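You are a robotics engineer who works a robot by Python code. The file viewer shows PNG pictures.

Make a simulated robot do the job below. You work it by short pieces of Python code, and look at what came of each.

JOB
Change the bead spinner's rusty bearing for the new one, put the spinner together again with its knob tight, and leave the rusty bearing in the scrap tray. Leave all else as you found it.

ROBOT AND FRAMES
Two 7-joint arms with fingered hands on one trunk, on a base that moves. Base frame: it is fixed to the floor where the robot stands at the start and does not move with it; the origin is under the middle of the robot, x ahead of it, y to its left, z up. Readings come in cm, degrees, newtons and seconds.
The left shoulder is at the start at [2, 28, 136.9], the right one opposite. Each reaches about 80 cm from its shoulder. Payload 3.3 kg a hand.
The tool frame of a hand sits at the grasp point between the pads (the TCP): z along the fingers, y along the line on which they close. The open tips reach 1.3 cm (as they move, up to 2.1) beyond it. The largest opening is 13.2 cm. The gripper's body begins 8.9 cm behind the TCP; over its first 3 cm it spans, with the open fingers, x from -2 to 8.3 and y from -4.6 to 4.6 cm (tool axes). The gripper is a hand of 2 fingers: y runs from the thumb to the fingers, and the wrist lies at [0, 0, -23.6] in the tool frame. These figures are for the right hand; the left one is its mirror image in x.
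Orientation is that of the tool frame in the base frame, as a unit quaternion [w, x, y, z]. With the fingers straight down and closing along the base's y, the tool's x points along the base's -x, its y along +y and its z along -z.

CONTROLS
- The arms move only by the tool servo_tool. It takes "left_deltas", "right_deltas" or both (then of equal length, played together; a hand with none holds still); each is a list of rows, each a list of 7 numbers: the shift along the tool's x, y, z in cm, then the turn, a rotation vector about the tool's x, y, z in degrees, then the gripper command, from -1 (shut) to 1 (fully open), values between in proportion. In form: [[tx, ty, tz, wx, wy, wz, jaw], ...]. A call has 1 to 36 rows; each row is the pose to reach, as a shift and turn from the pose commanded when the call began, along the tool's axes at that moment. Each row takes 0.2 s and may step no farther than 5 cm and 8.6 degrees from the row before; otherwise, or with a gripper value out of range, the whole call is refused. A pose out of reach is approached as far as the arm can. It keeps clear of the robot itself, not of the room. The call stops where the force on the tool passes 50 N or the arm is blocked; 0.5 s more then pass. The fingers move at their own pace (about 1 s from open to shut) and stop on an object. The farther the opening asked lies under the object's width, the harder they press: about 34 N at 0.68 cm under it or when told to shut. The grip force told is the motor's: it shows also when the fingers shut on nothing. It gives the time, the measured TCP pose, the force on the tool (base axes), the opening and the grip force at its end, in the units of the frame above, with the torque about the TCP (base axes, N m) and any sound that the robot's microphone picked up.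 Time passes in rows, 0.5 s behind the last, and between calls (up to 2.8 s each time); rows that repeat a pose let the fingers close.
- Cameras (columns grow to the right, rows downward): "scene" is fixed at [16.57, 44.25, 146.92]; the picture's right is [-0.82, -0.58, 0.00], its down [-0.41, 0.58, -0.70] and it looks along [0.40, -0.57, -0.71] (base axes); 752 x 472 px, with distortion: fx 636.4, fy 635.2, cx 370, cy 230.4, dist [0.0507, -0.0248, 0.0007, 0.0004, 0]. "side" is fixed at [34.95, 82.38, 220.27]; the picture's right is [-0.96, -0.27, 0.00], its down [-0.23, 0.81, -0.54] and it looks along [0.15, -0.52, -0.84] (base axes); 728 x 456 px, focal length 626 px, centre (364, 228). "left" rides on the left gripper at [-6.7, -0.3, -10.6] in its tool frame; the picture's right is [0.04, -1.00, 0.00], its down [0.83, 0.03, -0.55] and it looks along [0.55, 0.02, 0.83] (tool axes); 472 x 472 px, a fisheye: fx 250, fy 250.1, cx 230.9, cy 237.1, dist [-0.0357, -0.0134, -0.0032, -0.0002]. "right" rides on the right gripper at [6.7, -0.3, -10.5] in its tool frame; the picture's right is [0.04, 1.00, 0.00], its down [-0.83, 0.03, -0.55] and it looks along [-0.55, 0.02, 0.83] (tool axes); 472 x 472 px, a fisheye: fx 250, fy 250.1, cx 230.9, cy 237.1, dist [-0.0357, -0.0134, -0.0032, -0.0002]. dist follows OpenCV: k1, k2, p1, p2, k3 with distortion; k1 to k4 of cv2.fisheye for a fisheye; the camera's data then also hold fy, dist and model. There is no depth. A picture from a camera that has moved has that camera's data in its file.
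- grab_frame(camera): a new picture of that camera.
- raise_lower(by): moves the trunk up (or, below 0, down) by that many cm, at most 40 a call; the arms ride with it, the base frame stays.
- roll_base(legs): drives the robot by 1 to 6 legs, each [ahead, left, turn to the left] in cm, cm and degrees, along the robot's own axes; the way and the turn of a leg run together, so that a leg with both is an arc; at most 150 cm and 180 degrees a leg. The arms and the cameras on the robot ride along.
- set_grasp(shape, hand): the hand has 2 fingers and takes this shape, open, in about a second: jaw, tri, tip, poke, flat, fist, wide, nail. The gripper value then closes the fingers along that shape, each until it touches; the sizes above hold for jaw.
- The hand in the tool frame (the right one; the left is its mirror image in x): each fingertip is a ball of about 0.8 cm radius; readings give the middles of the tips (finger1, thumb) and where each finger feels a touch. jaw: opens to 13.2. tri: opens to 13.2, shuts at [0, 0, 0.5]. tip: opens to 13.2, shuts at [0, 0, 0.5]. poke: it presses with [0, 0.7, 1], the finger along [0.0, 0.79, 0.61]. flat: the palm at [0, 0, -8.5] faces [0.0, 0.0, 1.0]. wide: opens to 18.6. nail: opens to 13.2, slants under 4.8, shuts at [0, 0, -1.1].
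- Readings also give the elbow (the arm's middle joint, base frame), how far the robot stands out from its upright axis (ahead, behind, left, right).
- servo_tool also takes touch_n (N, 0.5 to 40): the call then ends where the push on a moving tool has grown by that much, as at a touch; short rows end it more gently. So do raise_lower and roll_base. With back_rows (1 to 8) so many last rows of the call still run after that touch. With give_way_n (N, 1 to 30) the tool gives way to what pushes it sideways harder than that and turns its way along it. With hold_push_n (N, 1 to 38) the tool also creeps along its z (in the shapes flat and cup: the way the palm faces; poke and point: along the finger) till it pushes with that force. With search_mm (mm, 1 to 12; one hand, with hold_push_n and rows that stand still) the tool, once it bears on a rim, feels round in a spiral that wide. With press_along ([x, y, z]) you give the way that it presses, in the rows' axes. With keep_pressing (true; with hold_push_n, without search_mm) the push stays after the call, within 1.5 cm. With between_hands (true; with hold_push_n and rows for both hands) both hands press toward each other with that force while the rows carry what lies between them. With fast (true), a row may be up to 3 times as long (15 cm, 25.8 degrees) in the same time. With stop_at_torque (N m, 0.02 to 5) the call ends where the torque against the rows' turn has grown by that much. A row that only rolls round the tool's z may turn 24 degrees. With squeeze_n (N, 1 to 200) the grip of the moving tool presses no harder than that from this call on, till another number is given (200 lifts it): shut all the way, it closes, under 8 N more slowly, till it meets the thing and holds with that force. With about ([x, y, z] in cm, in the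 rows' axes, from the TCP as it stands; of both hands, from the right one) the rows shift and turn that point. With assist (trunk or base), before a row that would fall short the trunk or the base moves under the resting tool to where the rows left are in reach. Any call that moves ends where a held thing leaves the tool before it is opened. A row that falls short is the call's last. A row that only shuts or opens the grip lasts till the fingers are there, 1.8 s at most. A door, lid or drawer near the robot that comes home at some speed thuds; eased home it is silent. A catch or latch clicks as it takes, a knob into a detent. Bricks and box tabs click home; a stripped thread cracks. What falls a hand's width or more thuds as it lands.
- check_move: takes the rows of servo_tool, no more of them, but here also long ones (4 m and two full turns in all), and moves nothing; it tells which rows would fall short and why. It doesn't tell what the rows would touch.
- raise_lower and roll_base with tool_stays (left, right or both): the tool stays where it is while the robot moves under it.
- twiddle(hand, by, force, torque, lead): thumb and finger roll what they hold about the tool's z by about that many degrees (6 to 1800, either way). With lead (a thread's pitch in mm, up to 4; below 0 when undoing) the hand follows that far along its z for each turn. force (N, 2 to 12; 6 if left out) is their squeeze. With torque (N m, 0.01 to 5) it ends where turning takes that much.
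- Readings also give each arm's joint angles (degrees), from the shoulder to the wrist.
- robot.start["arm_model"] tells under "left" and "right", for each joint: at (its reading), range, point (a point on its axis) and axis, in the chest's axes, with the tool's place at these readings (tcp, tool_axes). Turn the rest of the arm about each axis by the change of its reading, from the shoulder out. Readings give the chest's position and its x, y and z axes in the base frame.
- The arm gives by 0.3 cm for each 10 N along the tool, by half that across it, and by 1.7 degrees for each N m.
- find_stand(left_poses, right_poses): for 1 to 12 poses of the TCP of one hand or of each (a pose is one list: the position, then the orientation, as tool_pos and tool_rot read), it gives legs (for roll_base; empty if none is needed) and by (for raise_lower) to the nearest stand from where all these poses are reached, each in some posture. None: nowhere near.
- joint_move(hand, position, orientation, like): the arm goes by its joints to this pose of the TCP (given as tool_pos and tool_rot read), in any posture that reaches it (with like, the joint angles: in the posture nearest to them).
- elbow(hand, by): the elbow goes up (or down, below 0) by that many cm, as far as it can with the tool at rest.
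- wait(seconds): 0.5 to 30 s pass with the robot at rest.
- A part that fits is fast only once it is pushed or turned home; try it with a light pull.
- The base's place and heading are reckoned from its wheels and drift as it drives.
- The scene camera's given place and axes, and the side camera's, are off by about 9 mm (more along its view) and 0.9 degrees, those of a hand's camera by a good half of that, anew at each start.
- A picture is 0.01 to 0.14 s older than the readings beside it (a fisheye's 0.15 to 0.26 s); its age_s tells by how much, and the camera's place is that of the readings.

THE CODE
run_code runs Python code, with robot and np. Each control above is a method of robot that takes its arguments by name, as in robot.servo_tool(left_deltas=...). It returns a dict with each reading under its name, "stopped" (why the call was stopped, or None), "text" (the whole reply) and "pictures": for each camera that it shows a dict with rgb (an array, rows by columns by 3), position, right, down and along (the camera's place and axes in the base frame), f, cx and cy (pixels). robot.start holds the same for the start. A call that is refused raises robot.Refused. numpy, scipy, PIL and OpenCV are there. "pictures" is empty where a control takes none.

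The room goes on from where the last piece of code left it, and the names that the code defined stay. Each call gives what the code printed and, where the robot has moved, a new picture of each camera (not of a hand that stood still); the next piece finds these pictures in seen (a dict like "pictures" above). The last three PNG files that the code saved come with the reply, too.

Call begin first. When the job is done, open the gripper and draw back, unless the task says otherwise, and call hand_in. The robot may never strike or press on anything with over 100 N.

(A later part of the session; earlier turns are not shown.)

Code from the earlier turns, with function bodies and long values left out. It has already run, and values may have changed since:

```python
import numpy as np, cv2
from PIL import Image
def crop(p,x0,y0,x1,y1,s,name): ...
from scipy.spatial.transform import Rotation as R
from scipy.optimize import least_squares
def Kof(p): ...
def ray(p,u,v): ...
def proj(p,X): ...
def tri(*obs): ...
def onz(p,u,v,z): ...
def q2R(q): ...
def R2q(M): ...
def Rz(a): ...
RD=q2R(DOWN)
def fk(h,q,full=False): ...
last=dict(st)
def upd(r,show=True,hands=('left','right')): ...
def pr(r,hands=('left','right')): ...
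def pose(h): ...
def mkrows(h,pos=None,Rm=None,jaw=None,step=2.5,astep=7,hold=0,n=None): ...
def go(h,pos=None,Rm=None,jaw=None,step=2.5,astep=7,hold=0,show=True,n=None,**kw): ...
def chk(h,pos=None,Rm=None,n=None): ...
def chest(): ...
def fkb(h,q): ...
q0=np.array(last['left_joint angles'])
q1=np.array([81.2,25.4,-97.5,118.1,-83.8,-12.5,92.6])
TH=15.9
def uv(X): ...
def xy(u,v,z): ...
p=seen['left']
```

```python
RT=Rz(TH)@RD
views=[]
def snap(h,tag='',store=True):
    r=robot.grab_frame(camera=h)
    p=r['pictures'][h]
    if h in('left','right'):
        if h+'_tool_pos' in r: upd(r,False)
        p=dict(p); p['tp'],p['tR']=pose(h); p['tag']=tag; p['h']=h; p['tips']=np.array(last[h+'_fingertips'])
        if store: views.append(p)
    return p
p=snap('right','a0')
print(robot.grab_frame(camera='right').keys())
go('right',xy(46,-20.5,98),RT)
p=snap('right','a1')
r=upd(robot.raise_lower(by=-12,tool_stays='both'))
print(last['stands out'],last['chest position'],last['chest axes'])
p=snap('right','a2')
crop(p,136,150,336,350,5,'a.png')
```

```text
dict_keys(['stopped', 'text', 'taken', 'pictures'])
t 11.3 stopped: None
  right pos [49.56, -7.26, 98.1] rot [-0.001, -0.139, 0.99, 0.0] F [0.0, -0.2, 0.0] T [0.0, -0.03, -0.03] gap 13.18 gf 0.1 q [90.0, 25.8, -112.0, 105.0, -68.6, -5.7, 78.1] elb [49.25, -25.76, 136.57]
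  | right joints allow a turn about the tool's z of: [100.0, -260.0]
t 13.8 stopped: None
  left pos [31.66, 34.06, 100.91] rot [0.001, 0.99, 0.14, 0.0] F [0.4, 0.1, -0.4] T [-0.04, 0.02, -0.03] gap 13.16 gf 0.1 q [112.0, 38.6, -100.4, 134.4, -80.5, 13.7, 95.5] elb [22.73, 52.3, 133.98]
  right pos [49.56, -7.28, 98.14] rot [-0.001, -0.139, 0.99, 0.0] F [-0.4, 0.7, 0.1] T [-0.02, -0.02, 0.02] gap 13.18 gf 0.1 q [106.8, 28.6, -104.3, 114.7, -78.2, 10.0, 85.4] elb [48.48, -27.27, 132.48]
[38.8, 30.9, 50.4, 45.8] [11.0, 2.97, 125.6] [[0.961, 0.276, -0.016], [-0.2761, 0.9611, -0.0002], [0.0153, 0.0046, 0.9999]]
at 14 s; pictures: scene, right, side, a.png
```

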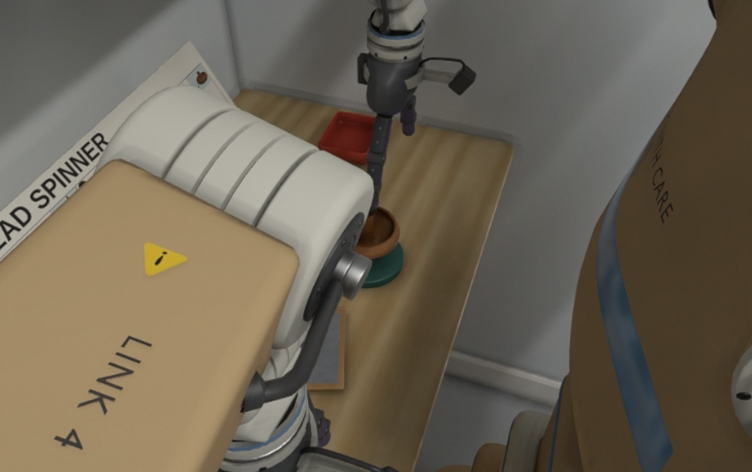

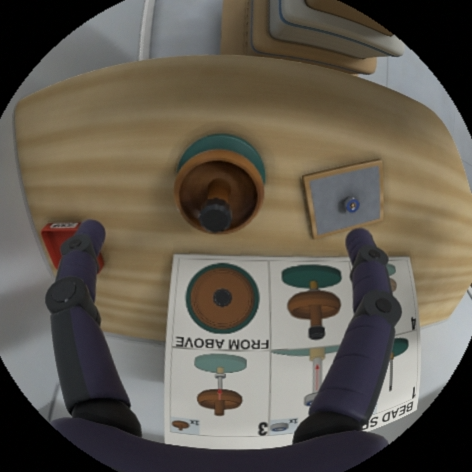

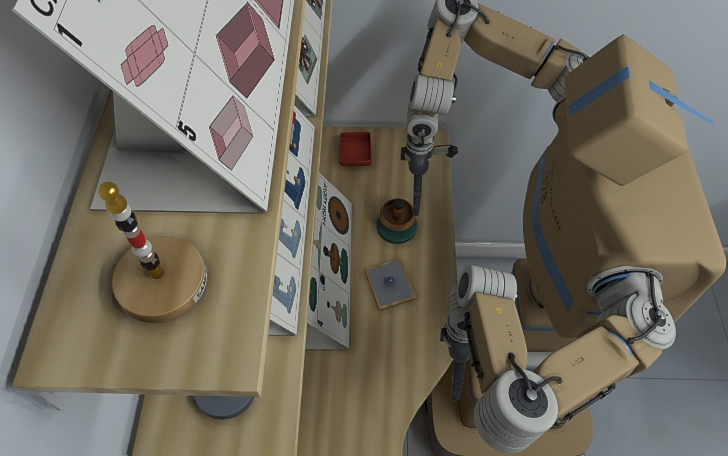

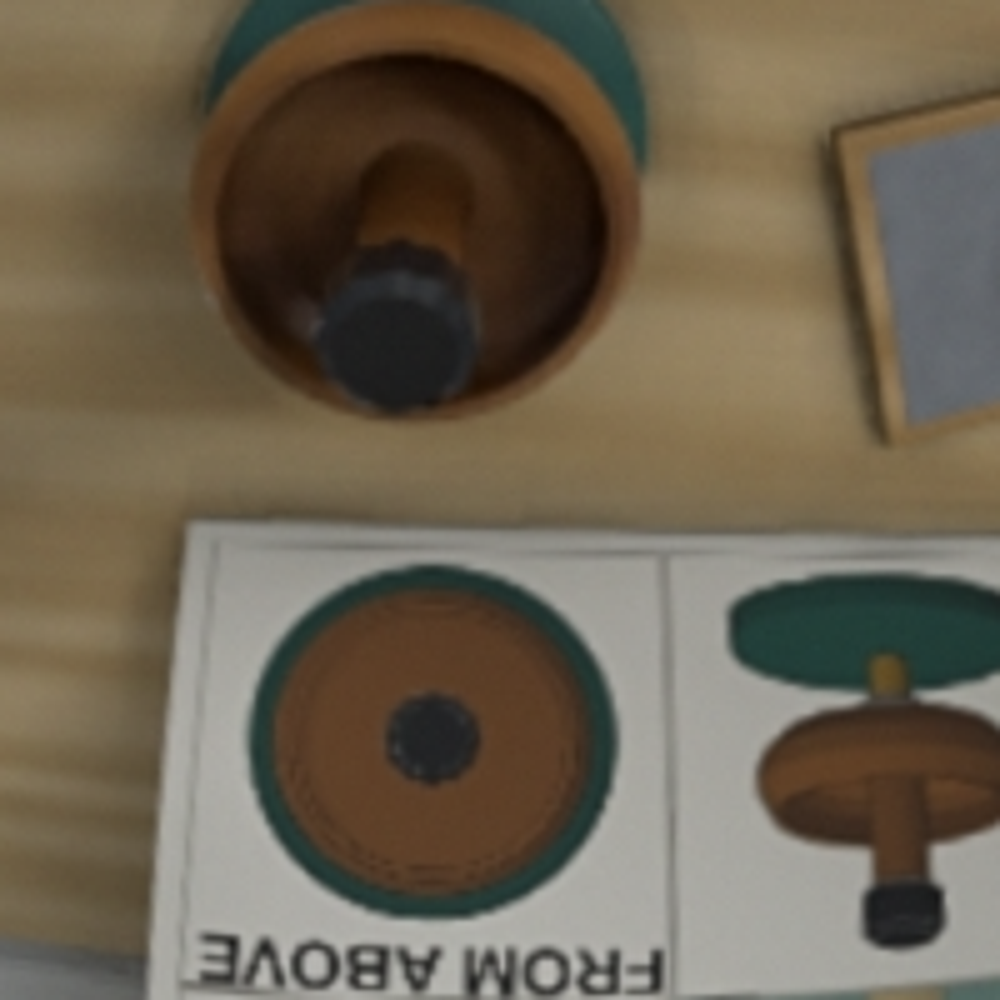

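```python
def Rt(yaw=0,pitch=0,roll=0,h='right'):
    # pitch>0: fingers lean forward (+u); roll>0: fingers lean to +v
    base=RD if h=='right' else q2R([0,1,0,0])
    return Rz(TH)@Rz(yaw)@R.from_euler('x',roll,degrees=True).as_matrix()@R.from_euler('y',-pitch,degrees=True).as_matrix()@base
plan=[(47,-20.5,96,40,0,0),(47,-20.5,96,80,0,0),(47,-20.5,96,-40,0,0),(47,-20.5,96,-80,0,0),(47,-20.5,96,0,22,0),(46,-17,97,0,0,20),(48,-9,95,0,10,10),(44,-24,98,0,10,-12)]
for i,(u,v,z,a,b,c) in enumerate(plan):
    r=go('right',xy(u,v,z),Rt(a,b,c),hold=2,show=False)
    print(i,r['stopped'],uv(r['right_tool_pos']),uv(r['right_elbow']),r['right_joint angles'],[l for l in r['text'].split('\n') if 'reach' in l])
    if uv(r['right_elbow'])[1]<-47: print('elbow near wall'); break
    upd(robot.wait(seconds=0.5),False)
    snap('right','b%d'%i)
def sheet(ps,name,cols=3):
    ims=[p['rgb'] for p in ps]
    while len(ims)%cols: ims.append(np.zeros_like(ims[0]))
    Image.fromarray(np.vstack([np.hstack(ims[i:i+cols]) for i in range(0,len(ims),cols)])).save(name)
sheet(views[2:],'a.png')
```

```text
0 None [ 47.03 -20.47  96.02] [ 39.26 -38.48 133.44] [110.3, 25.6, -115.4, 111.4, -68.2, 10.1, 44.0] []
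1 None [ 47.07 -20.43  96.05] [ 39.16 -37.85 134.68] [112.9, 24.4, -119.1, 111.6, -64.6, 11.6, 4.5] []
2 None [ 47.11 -20.62  95.88] [ 39.47 -38.73 132.72] [107.3, 26.5, -112.0, 110.9, -71.4, 8.6, 123.0] []
3 None [ 46.97 -20.35  96.07] [ 39.3  -38.5  132.68] [108.0, 26.2, -112.0, 111.2, -71.2, 9.2, 163.8] []
4 None [ 46.96 -20.54  95.94] [ 39.31 -37.53 134.5 ] [112.1, 23.6, -119.8, 134.5, -68.2, -21.3, 107.0] []
5 None [ 46.11 -16.94  97.04] [ 36.48 -44.88 131.66] [107.4, 40.1, -113.1, 117.4, -53.8, 10.1, 78.5] []
6 None [47.7  -9.03 94.98] [ 41.23 -32.97 132.24] [106.5, 15.2, -112.0, 113.8, -58.9, -4.6, 98.3] []
7 None [ 44.41 -24.02  98.09] [ 38.74 -34.72 138.43] [120.5, 18.1, -122.1, 129.5, -70.2, 2.1, 103.6] []
at 35 s; pictures: scene, right, side, a.png
```

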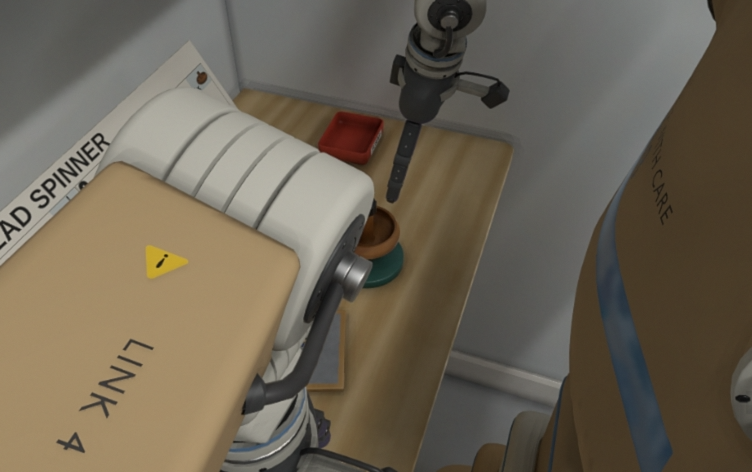

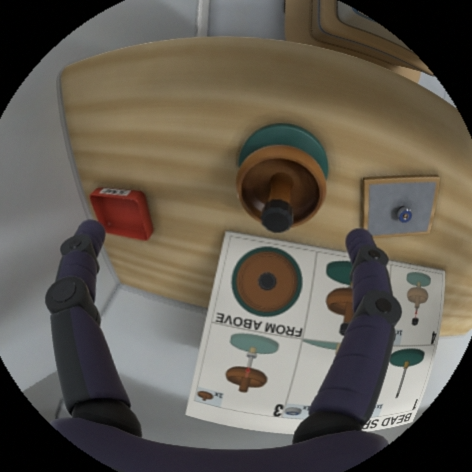

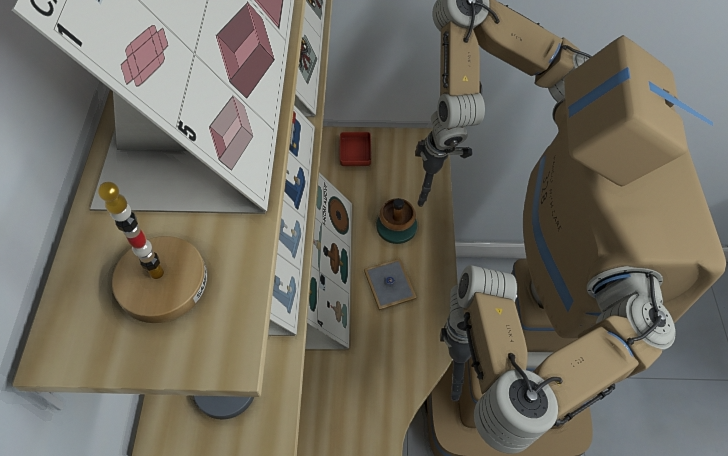

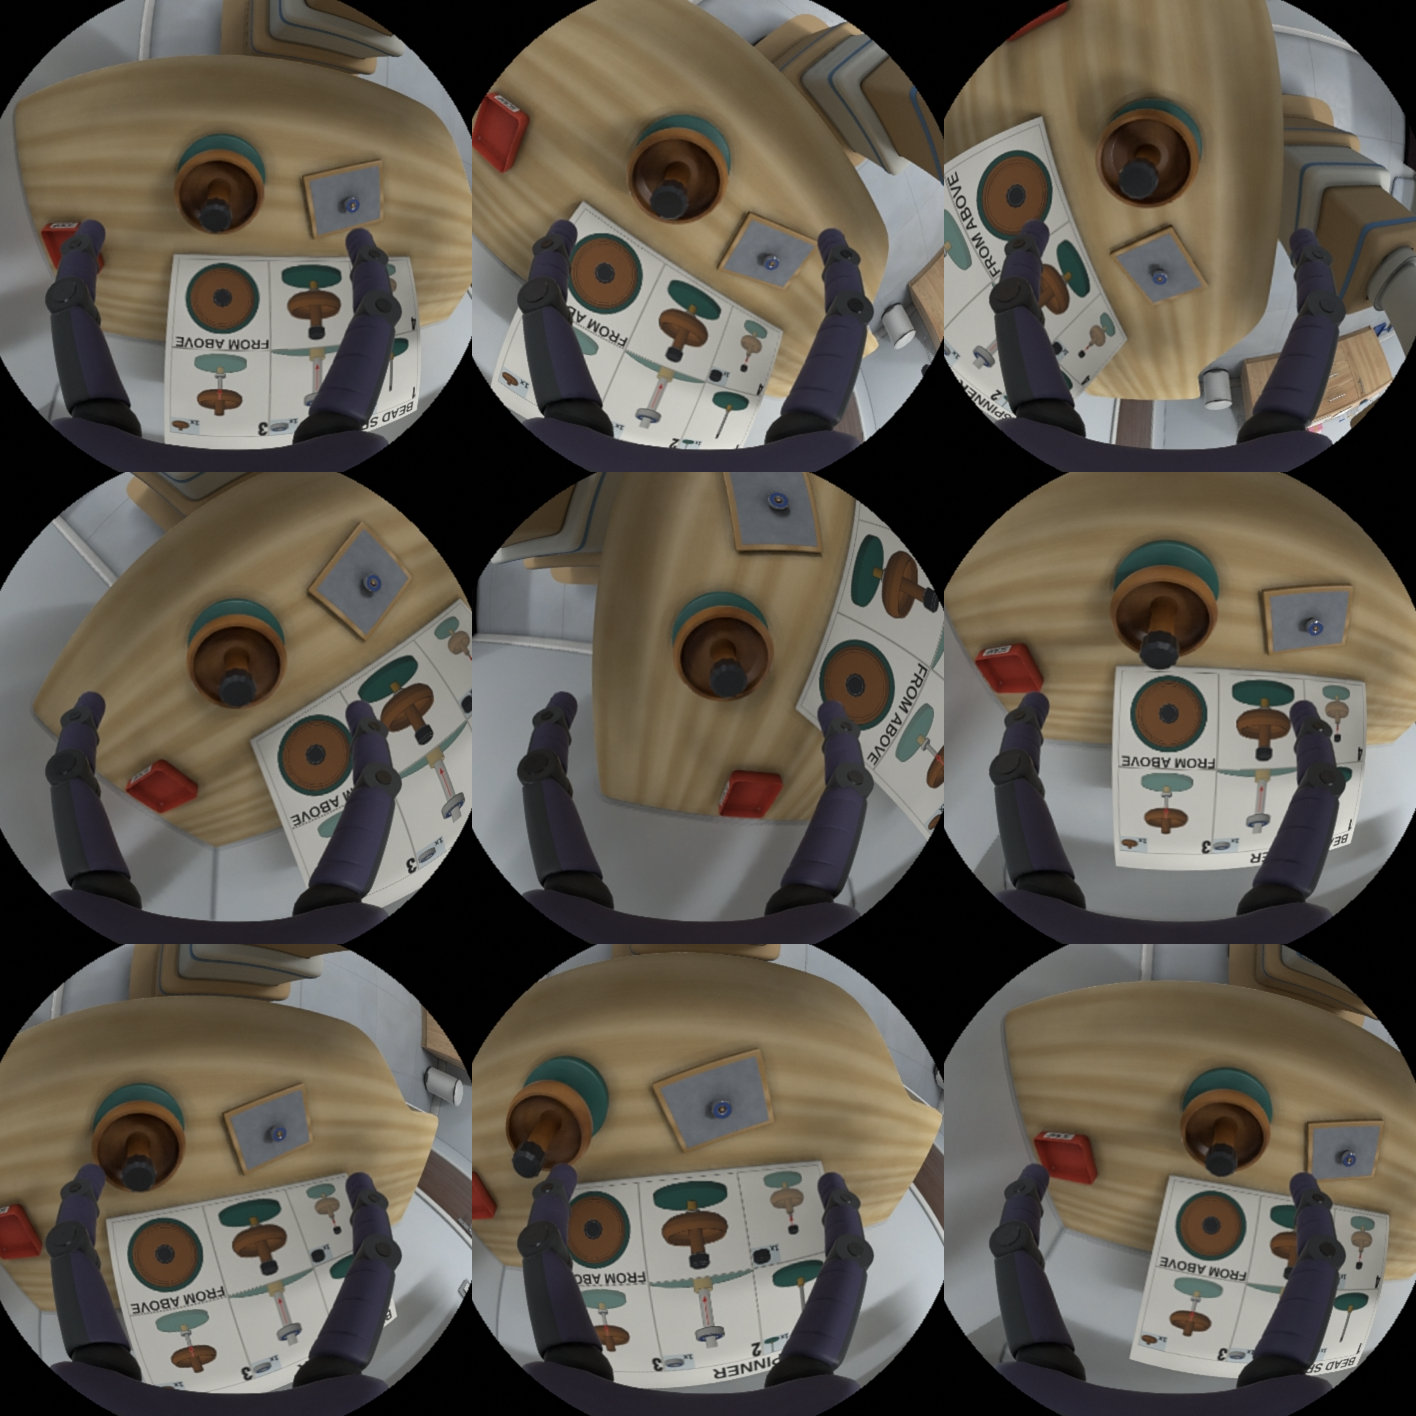

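```python
def camM(p): return np.stack([p['right'],p['down'],p['along']],1)
def nominal(p):
    return p['tR'].T@(np.array(p['position'])-p['tp']), p['tR'].T@camM(p)
V=views[1:]
nom=[nominal(p) for p in V]
print(np.array([n[0] for n in nom]).round(2))
t_nom=np.mean([n[0] for n in nom],0); R_nom=R.from_matrix([n[1] for n in nom]).mean().as_matrix()
mask=np.zeros((472,472),np.uint8); cv2.circle(mask,(231,237),250,255,-1)
cv2.fillPoly(mask,[np.array([(70,212),(110,212),(110,330),(150,425),(290,425),(340,320),(340,222),(380,222),(410,300),(390,420),(400,472),(40,472),(40,290)])],0)
sift=cv2.SIFT_create(contrastThreshold=0.015)
def feats(p,mask):
    g=cv2.resize(cv2.cvtColor(p['rgb'],cv2.COLOR_RGB2GRAY),None,fx=2,fy=2,interpolation=cv2.INTER_CUBIC)
    k,d=sift.detectAndCompute(g,cv2.resize(mask,None,fx=2,fy=2,interpolation=cv2.INTER_NEAREST))
    return (np.array([x.pt for x in k])-0.25+0.5)/2-0.5,d
def tracks_of(V,mask):
    F=[feats(p,mask) for p in V]; bf=cv2.BFMatcher()
    par={}
    def find(a):
        while par.setdefault(a,a)!=a: a=par[a]
        return a
    for i in range(len(V)):
        for j in range(i+1,len(V)):
            for m,n in bf.knnMatch(F[i][1],F[j][1],k=2):
                if m.distance<0.7*n.distance:
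                    X,e=tri((V[i],*F[i][0][m.queryIdx]),(V[j],*F[j][0][m.trainIdx]))
                    if max(e)<0.7: par[find((i,m.queryIdx))]=find((j,m.trainIdx))
    T={}
    for a in list(par): T.setdefault(find(a),[]).append(a)
    out=[]
    for t in T.values():
        if len(t)>=4 and len({a[0] for a in t})==len(t):
            X,e=tri(*[(V[i],*F[i][0][k]) for i,k in t])
            if max(e)<1.5 and 76<X[2]<115 and 30<uv(X)[0]<85: out.append((X,[(i,F[i][0][k]) for i,k in t]))
    return out
def handeye(V,TR,t_nom,R_nom,sp=0.05,sr=0.12):
    from scipy.sparse import lil_matrix
    n=len(V); m=len(TR)
    oi=np.array([i for X,t in TR for i,_ in t]); ok=np.array([k for k,(X,t) in enumerate(TR) for _ in t]); ou=np.array([u for X,t in TR for _,u in t])
    def cam(x,i):
        p=dict(V[i]); d=x[6+6*i:12+6*i]
        Rm=R.from_rotvec(d[3:],degrees=True).as_matrix()@p['tR']; M=Rm@R.from_rotvec(x[3:6],degrees=True).as_matrix()@R_nom
        p['position']=p['tp']+d[:3]+Rm@(t_nom+x[:3]); p['right'],p['down'],p['along']=M.T; return p
    def res(x):
        X=x[6+6*n:].reshape(-1,3); r=np.zeros((len(oi),2))
        for i in range(n):
            s=oi==i
            if s.any(): r[s]=proj(cam(x,i),X[ok[s]])-ou[s]
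        r=r/0.35; nr=np.linalg.norm(r,axis=1,keepdims=True)+1e-9; r=r*np.sqrt(2*np.log1p(nr**2/2))/nr
        return np.r_[r.ravel(),x[:3]/0.5,x[3:6]/0.6,(x[6:6+6*n].reshape(n,6)/[sp,sp,sp,sr,sr,sr]).ravel()]
    x0=np.r_[np.zeros(6+6*n),np.array([X for X,t in TR]).ravel()]
    s=least_squares(res,x0,method='trf',x_scale='jac',max_nfev=60)
    x=s.x; C=np.linalg.inv(s.jac.T@s.jac)
    print('mount',x[:6].round(3),'sd',np.sqrt(np.diag(C)[:6]).round(3),'rms',np.sqrt(np.mean(s.fun[:2*len(oi)]**2))*0.35)
    print(x[6:6+6*n].reshape(n,6).round(2))
    return t_nom+x[:3],R.from_rotvec(x[3:6],degrees=True).as_matrix()@R_nom,[cam(x,i) for i in range(n)],x[6+6*n:].reshape(-1,3)
TR=tracks_of(V,mask); print(len(TR),np.bincount([i for X,t in TR for i,_ in t]))
TR=sorted(TR,key=lambda a:-len(a[1]))[:150]
tC,RC,VC,XP=handeye(V,TR,t_nom,R_nom)
CAL={'right':(tC,RC)}
print(tC)
```

```text
[[  6.56  -0.05 -10.62]
 [  6.57  -0.06 -10.63]
 [  6.51  -0.23 -10.59]
 [  6.5   -0.25 -10.61]
 [  6.83  -0.25 -10.53]
 [  6.76  -0.29 -10.57]
 [  6.6   -0.24 -10.55]
 [  6.83  -0.2  -10.61]
 [  6.54  -0.06 -10.63]
 [  6.73  -0.12 -10.75]]
224 [123 139 117 105  76  83 161 152 110 134]
mount [0.16  0.416 0.778 0.598 0.054 0.479] sd [0.055 0.044 0.098 0.08  0.073 0.165] rms 0.21469864715805587
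[[ 0.09  0.1  -0.05 -0.05  0.01  0.07]
 [ 0.04  0.07 -0.    0.01 -0.07  0.03]
 [ 0.03 -0.03 -0.01  0.03  0.05 -0.01]
 [-0.   -0.07  0.   -0.15 -0.05  0.06]
 [-0.07  0.01  0.01 -0.08  0.06 -0.07]
 [-0.05 -0.03 -0.02 -0.01  0.05  0.01]
 [ 0.03 -0.    0.01  0.14 -0.03 -0.05]
 [-0.07 -0.07  0.02  0.01  0.   -0.06]
 [ 0.01  0.04  0.05  0.09 -0.05  0.  ]
 [-0.01 -0.02 -0.02 -0.04  0.01  0.02]]
[ 6.80328799  0.24132332 -9.83048758]
at 35 s; pictures: none, as the robot has not moved
```

```python
V2=[]
for p in V:
    q=dict(p); q['tR']=camM(p)@R_nom.T; q['tp']=np.array(p['position'])-q['tR']@t_nom; V2.append(q)
    print((q['tp']-p['tp']).round(2),R.from_matrix(q['tR']@p['tR'].T).as_rotvec(degrees=True).round(2))
tC2,RC2,VC2,XP2=handeye(V2,TR,t_nom,R_nom,0.1,0.2)
tC,RC,VC,XP=handeye(V,TR,t_nom,R_nom,0.1,0.2)
def toolcam(p,t,Rc):
    q=dict(p); q['position']=t; q['right'],q['down'],q['along']=Rc.T; return q
def circ(c,r,n=60,axis=None):
    a=np.linspace(0,2*np.pi,n); P_=np.stack([np.cos(a),np.sin(a),0*a],1)*r
    if axis is not None: P_=P_@axis.T
    return np.array(c)+P_
def ball(p,c,r):
    d=np.array(c)-p['position']; d/=np.linalg.norm(d); a=np.cross(d,[0,1,0.3]); a/=np.linalg.norm(a); return circ(c,r,axis=np.stack([a,np.cross(d,a),d],1))
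def overlay(p,curves,box,s,name=None,gain=1.0):
    x0,y0,x1,y1=box
    im=np.array(Image.fromarray(p['rgb']).crop(box).resize((int((x1-x0)*s),int((y1-y0)*s)),Image.BICUBIC))
    if gain!=1: im=(255*(im/255.)**(1/gain)).astype(np.uint8)
    im=np.ascontiguousarray(im)
    cols=[(255,0,0),(0,255,0),(0,160,255),(255,255,0),(255,0,255),(0,255,255)]
    for i,c in enumerate(curves):
        u=(proj(p,c)-[x0,y0]+0.5)*s-0.5
        for a in u: cv2.circle(im,(int(round(a[0])),int(round(a[1]))),1,cols[i%6],-1)
    if name: Image.fromarray(im).save(name)
    return im
ims=[]
for t,Rc in((t_nom,R_nom),(tC,RC),(tC2,RC2)):
    q=toolcam(V[-1],t,Rc); cs=[ball(q,c,0.8) for c in V[-1]['tips']]
    ims.append(np.vstack([overlay(q,cs,(60,205,120,265),7,gain=1.5),overlay(q,cs,(330,215,390,275),7,gain=1.5)]))
Image.fromarray(np.hstack(ims)).save('a.png')
```

```text
[ 0.03  0.15 -0.  ] [-0.01  0.09  0.08]
[0.02 0.14 0.01] [-0.01  0.09  0.06]
[ 0.13  0.09 -0.  ] [ 0.08 -0.02 -0.1 ]
[ 0.06  0.14 -0.01] [-0.07 -0.09  0.09]
[-0.2  -0.01 -0.07] [-0.05 -0.01 -0.06]
[-0.15  0.05 -0.03] [-0.07 -0.06  0.01]
[ 0.09 -0.05 -0.02] [ 0.1  -0.04 -0.06]
[-0.16 -0.08 -0.  ] [ 0.01 -0.07 -0.06]
[0.06 0.14 0.06] [ 0.02 -0.01  0.01]
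[-0.15  0.03  0.09] [-0.07  0.1  -0.01]
mount [0.208 0.543 0.693 0.567 0.075 0.573] sd [0.096 0.071 0.172 0.12  0.111 0.263] rms 0.21321670904115678
[[ 0.1   0.01 -0.02 -0.09  0.03 -0.04]
 [ 0.02 -0.03  0.01 -0.01 -0.12 -0.04]
 [-0.04 -0.05 -0.   -0.02  0.09  0.12]
 [-0.   -0.07  0.   -0.02  0.    0.02]
 [-0.01  0.06  0.07 -0.06  0.01 -0.08]
 [-0.1  -0.03 -0.01  0.08  0.05  0.04]
 [-0.06  0.06  0.03  0.03 -0.02  0.  ]
 [ 0.04  0.06 -0.02  0.03 -0.01 -0.01]
 [-0.04  0.03  0.01  0.02  0.04 -0.06]
 [ 0.09 -0.04 -0.07 -0.   -0.09  0.  ]]
mount [0.149 0.396 0.713 0.568 0.062 0.412] sd [0.095 0.07  0.172 0.12  0.111 0.264] rms 0.21333193011659118
[[ 0.12  0.12 -0.05 -0.09  0.06  0.05]
 [ 0.05  0.08 -0.01 -0.01 -0.07  0.02]
 [ 0.03 -0.04 -0.01  0.04  0.06  0.02]
 [-0.   -0.1   0.   -0.11 -0.07  0.11]
 [-0.09  0.02  0.02 -0.12  0.06 -0.11]
 [-0.07 -0.05 -0.03  0.02  0.02  0.04]
 [ 0.05  0.    0.01  0.17 -0.04 -0.05]
 [-0.1  -0.06  0.02  0.01 -0.01 -0.05]
 [ 0.01  0.06  0.07  0.07 -0.01 -0.03]
 [-0.   -0.03 -0.03 -0.03 -0.03  0.01]]
at 35 s; pictures: a.png
```

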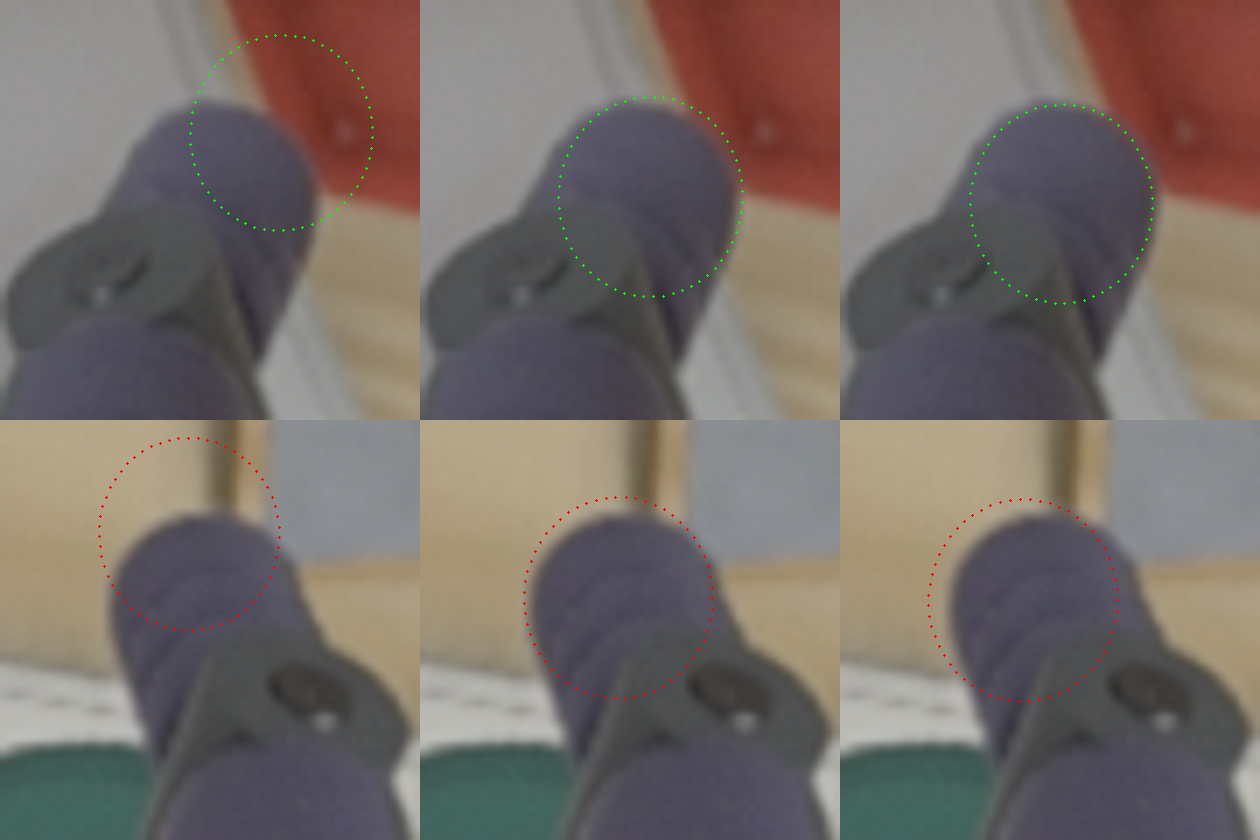

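```python
CAL={'right':(tC,RC)}
def cal(p):
    if p.get('h') not in CAL: return p
    t,Rc=CAL[p['h']]; q=dict(p); q['position']=p['tp']+p['tR']@t; q['right'],q['down'],q['along']=(p['tR']@Rc).T; return q
# sheet coords -> views VC[1..9]
kn={1:(215,219),2:(668-472,206),3:(1137-944,184),4:(236,691-472),5:(729-472,682-472),6:(1159-944,655-472),7:(139,1176-944),8:(526-472,1164-944),9:(1221-944,1162-944)}
K0,e=tri(*[(VC[i],*u) for i,u in kn.items()]); print(K0,uv(K0),e)
be={1:(351,205),2:(771-472,262),3:(1159-944,277),4:(372,583-472),5:(779-472,500-472),6:(1314-944,627-472),7:(279,1135-944),8:(722-472,1110-944),9:(1348-944,1159-944)}
B0,e=tri(*[(VC[i],*u) for i,u in be.items()]); print(B0,uv(B0),e)
for nm,ob in dict(c1={1:(303,177),2:(750-472,212),3:(1111-944,256),4:(307,595-472),5:(735-472,549-472),6:(1261-944,591-472),7:(223,1113-944),8:(652-472,1084-944),9:(1305-944,1123-944)},
   c2={1:(313,239),2:(719-472,264),3:(1157-944,306),4:(364,640-472),5:(822-472,553-472),6:(1267-944,654-472),7:(242,1174-944),8:(684-472,1151-944)},
   c3={1:(381,161),3:(1173-944,226),4:(361,522-472),6:(1353-944,586-472),7:(303,1084-944),8:(760-472,1050-944),9:(1383-944,1121-944)},
   card={1:(174,255),2:(582-472,202),3:(1043-944,118),4:(251,742-472),5:(795-472,707-472),6:(1116-944,668-472),7:(106,1220-944),9:(1169-944,1176-944)},
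   scrap={2:(500-472,130),4:(162,785-472),5:(751-472,793-472),6:(1009-944,668-472),9:(1067-944,1158-944)}).items():
    X,e=tri(*[(VC[i],*u) for i,u in ob.items()]); print(nm,X,uv(X),e)
def around(p,X,half):
    u=proj(p,X)[0]; return (int(u[0]-half),int(u[1]-half),int(u[0]-half)+2*half,int(u[1]-half)+2*half)
ims=[overlay(VC[i],[],around(VC[i],K0-[0,0,5],75),4,gain=1.5) for i in(3,5,6,8)]
Image.fromarray(np.vstack([np.hstack(ims[:2]),np.hstack(ims[2:])])).save('a.png')
ims=[overlay(VC[i],[],around(VC[i],B0,20),10,gain=1.2) for i in(1,3,4,5,6,8)]
Image.fromarray(np.vstack([np.hstack(ims[:3]),np.hstack(ims[3:])])).save('b.png')
```

```text
[53.3  -7.09 89.55] [ 49.32 -21.42  89.55] [0.06, 0.22, 0.15, 0.08, 0.11, 0.05, 0.07, 0.07, 0.2]
[50.59 10.26 80.26] [51.47 -3.99 80.26] [0.07, 0.13, 0.11, 0.06, 0.07, 0.04, 0.22, 0.09, 0.04]
c1 [50.06  1.81 81.97] [ 48.64 -11.97  81.97] [0.89, 1.03, 7.06, 0.31, 0.73, 1.34, 1.05, 1.41, 1.29]
c2 [52.86  3.68 87.95] [ 51.85 -10.94  87.95] [0.86, 2.54, 3.29, 0.54, 2.11, 1.93, 1.08, 2.29]
c3 [44.02 10.4  79.52] [45.19 -2.06 79.52] [1.43, 8.93, 1.45, 1.5, 1.38, 1.8, 1.43]
card [ 66.72 -10.32  79.36] [ 61.34 -28.2   79.36] [0.05, 0.13, 0.22, 0.21, 0.27, 0.07, 0.05, 0.15]
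scrap [ 71.36 -27.98  79.32] [ 60.96 -46.46  79.32] [0.25, 0.25, 0.24, 0.25, 0.35]
at 35 s; pictures: a.png, b.png
```

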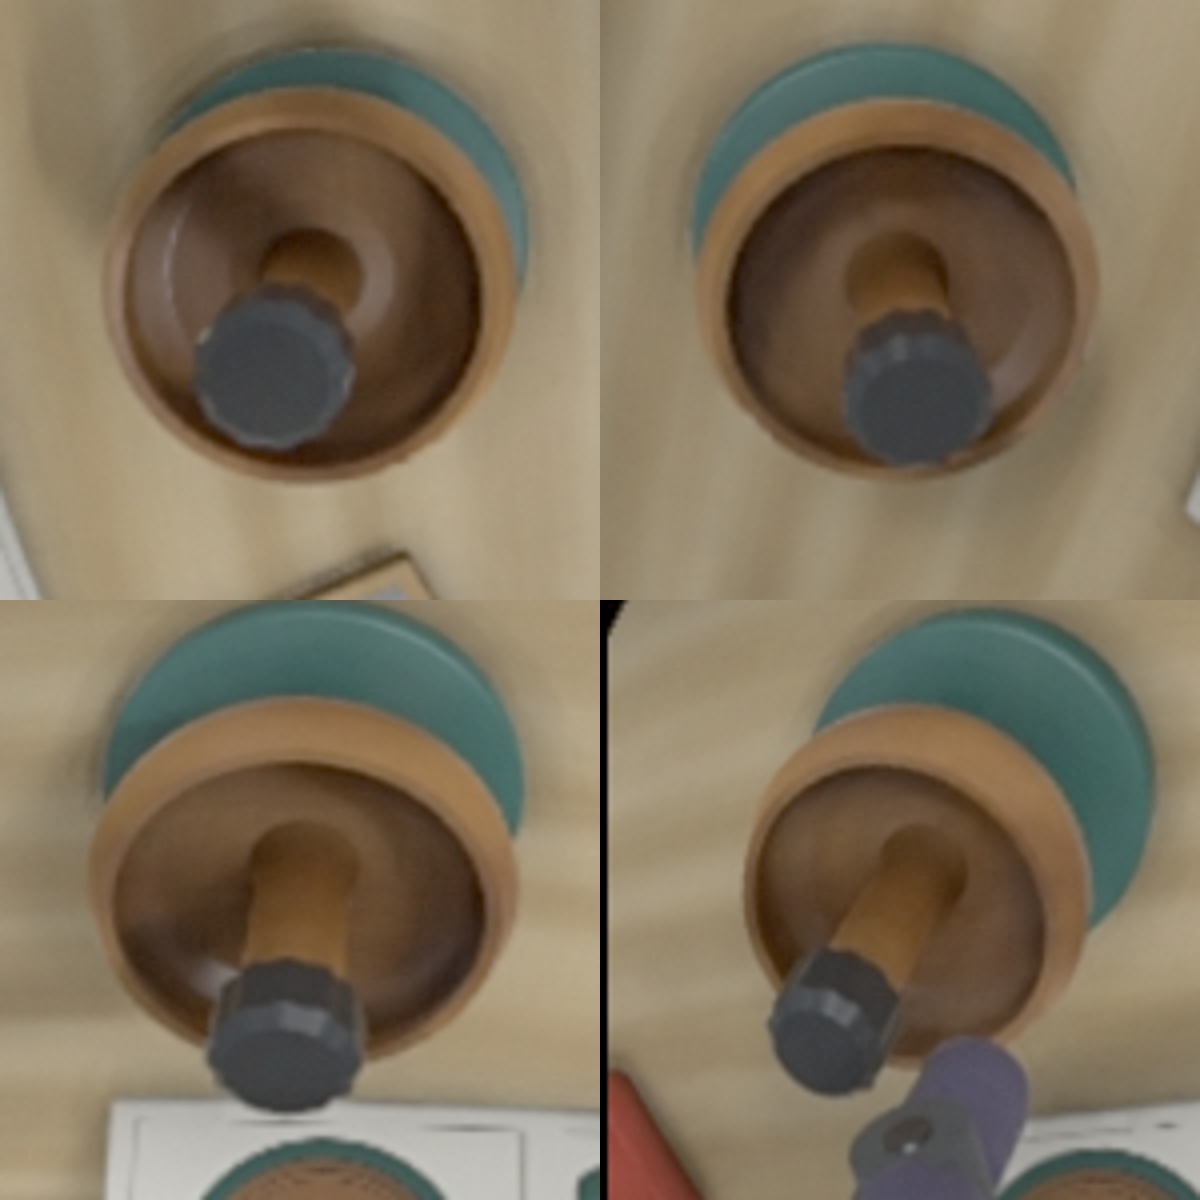

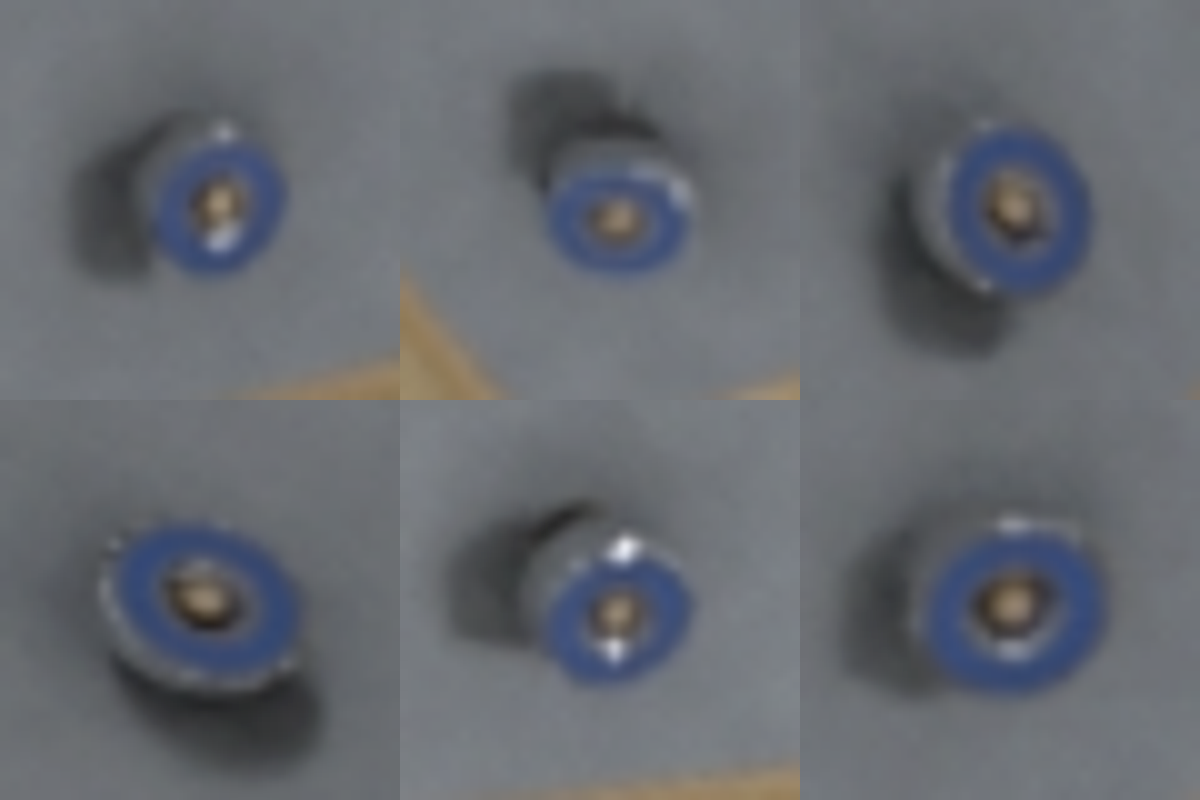

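```python
from scipy.ndimage import map_coordinates, gaussian_filter
from scipy.optimize import minimize
def chan(p,kind):
    f=p['rgb'].astype(float); r,g,b=f[...,0],f[...,1],f[...,2]; s=r+g+b+30
    return {'blue':(b-r)/s,'green':(g-r)/s,'gray':s/300,'red':(r-b)/s}[kind]
def fitcirc(ps,c,r,kind,sign=1,fixr=False,fixz=False,dr=0.08,sig=0.6,fixxy=False):
    ims=[gaussian_filter(chan(p,kind),sig) for p in ps]
    def un(x): return np.array([c[0] if fixxy else x[0],c[1] if fixxy else x[1],c[2] if fixz else x[2]]),(r if fixr else x[3])
    def f(x):
        cc,rr=un(x); s=0
        for p,im in zip(ps,ims):
            a=proj(p,circ(cc,rr-dr,90)); b=proj(p,circ(cc,rr+dr,90))
            s+=np.mean(map_coordinates(im,a[:,::-1].T,order=1)-map_coordinates(im,b[:,::-1].T,order=1))
        return -sign*s
    x0=np.r_[c,r]; o=minimize(f,x0,method='Nelder-Mead',options=dict(initial_simplex=np.vstack([x0,x0+np.eye(4)*0.15]),xatol=1e-3,fatol=1e-7))
    cc,rr=un(o.x); return cc.round(3),round(float(rr),3),round(-o.fun/len(ps),4)
W=VC[1:]
print('bearing blue',fitcirc(W,B0,0.95,'blue'))
print('knob',fitcirc(W,K0,1.3,'red',-1))
for z in (84,85): print('bowl inner',fitcirc(W,[53.3,-7.1,z],4.1,'gray',-1))
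for z in (78.5,79.5): print('base',fitcirc(W,[53.3,-7.1,z],5.5,'green',1))
print('bowl outer',fitcirc(W,[53.3,-7.1,83.5],4.8,'red',1))
# table height from features
XX=np.array([X for X,t in tracks_of(VC,mask)]); UU=np.array([uv(x) for x in XX]); 
print(UU[(UU[:,2]<81)].round(2))
cd=UU[(UU[:,2]>81)&(UU[:,0]>59)]; A=np.c_[cd[:,1],cd[:,2],np.ones(len(cd))]; co=np.linalg.lstsq(A,cd[:,0],rcond=None)[0]; print('card u=',co)
```

```text
bearing blue (array([50.465, 10.154, 80.715]), 0.949, np.float64(0.0759))
knob (array([53.281, -7.133, 89.5  ]), 1.404, np.float64(0.0836))
bowl inner (array([53.295, -7.149, 85.742]), 4.016, np.float64(0.1807))
bowl inner (array([53.343, -7.164, 85.24 ]), 3.945, np.float64(0.2038))
base (array([53.33 , -7.158, 78.902]), 5.456, np.float64(0.0285))
base (array([53.33 , -7.158, 78.902]), 5.455, np.float64(0.0285))
bowl outer (array([53.355, -7.163, 84.092]), 4.788, np.float64(0.0691))
[[ 41.47 -54.67  79.3 ]
 [ 54.16 -54.98  79.03]
 [ 56.94 -53.97  78.46]
 [ 56.82 -50.62  80.6 ]
 [ 56.44 -49.53  80.2 ]
 [ 55.68 -48.42  79.87]
 [ 56.52 -47.49  80.18]
 [ 56.33 -47.75  79.46]
 [ 56.41 -46.41  80.38]
 [ 66.52 -29.87  80.47]
 [ 64.73 -29.67  78.72]
 [ 63.67 -14.29  80.54]
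 [ 61.77 -13.88  79.92]
 [ 48.11 -10.77  79.43]
 [ 51.61  -2.37  80.11]
 [ 79.7   45.12  78.58]
 [ 76.32  50.41  77.87]
 [ 78.14  52.65  77.93]
 [ 57.29  -8.37  78.73]
 [ 56.36  -8.14  78.97]
 [ 61.59  13.25  78.82]
 [ 49.43 -10.69  79.22]
 [ 52.04  -4.21  80.84]
 [ 61.89 -28.06  79.18]
 [ 61.77 -14.23  79.57]
 [ 48.94 -11.28  78.21]
 [ 48.77 -11.08  78.46]
 [ 52.75   2.3   79.25]
 [ 64.94  17.39  80.18]
 [ 67.21  21.57  79.72]
 [ 48.66   3.86  78.72]
 [ 65.51  29.97  78.38]
 [ 51.3  -12.06  78.44]
 [ 51.65  -7.62  78.42]
 [ 50.35   1.7   78.91]
 [ 62.01 -14.63  79.64]
 [ 62.2    3.51  80.91]
 [ 53.39  -3.74  79.56]
 [ 52.06  -4.42  78.99]
 [ 49.41 -11.26  78.8 ]
 [ 51.72  -7.42  77.94]
 [ 61.56  -0.95  79.58]
 [ 64.54 -51.12  79.27]
 [ 61.95 -19.72  79.82]
 [ 52.35   4.87  78.43]
 [ 45.43  -3.56  80.39]]
card u= [-0.02069088  0.57180986 16.21118692]
at 35 s; pictures: none, as the robot has not moved
```

```python
AX=np.array([53.32,-7.15])
def C(z,r,ax=None,n=60): 
    ax=AX if ax is None else ax
    return circ([ax[0],ax[1],z],r,n)
cs=[C(89.8,1.15),C(88.2,1.35),C(85.3,3.95),C(82.8,1.05),C(79.2,5.4),C(78.3,5.5)]
ims=[overlay(VC[i],cs,around(VC[i],K0-[0,0,5],75),4,gain=1.5) for i in(0,5,6,8)]
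Image.fromarray(np.vstack([np.hstack(ims[:2]),np.hstack(ims[2:])])).save('a.png')
def rect(p,z,u0,u1,v0,v1,s=20,name=None):
    us=np.arange(u1,u0,-1/s); vs=np.arange(v1,v0,-1/s)
    Vg,Ug=np.meshgrid(vs,us); X=np.stack([Ug.ravel(),Vg.ravel(),np.full(Ug.size,z)],1)@Rz(TH).T
    m=proj(p,X).reshape(len(us),len(vs),2).astype(np.float32)
    im=cv2.remap(p['rgb'],m[...,0],m[...,1],cv2.INTER_CUBIC)
    for u in range(int(np.ceil(u0/5)*5),int(u1),5):
        y=int((u1-u)*s); im[y,::4]=(255,0,0); cv2.putText(im,str(u),(0,y),0,0.5,(255,255,0))
    for v in range(int(np.ceil(v0/5)*5),int(v1),5):
        x=min(int((v1-v)*s),im.shape[1]-1); im[::4,x]=(255,0,0); cv2.putText(im,str(v),(x,12),0,0.5,(255,255,0))
    if name: Image.fromarray(im).save(name)
    return im
Image.fromarray(np.vstack([rect(VC[1],78.3,31,68,-57,12,16),rect(VC[8],78.3,31,68,-57,12,16)])).save('b.png')
```

```text
at 35 s; pictures: a.png, b.png
```

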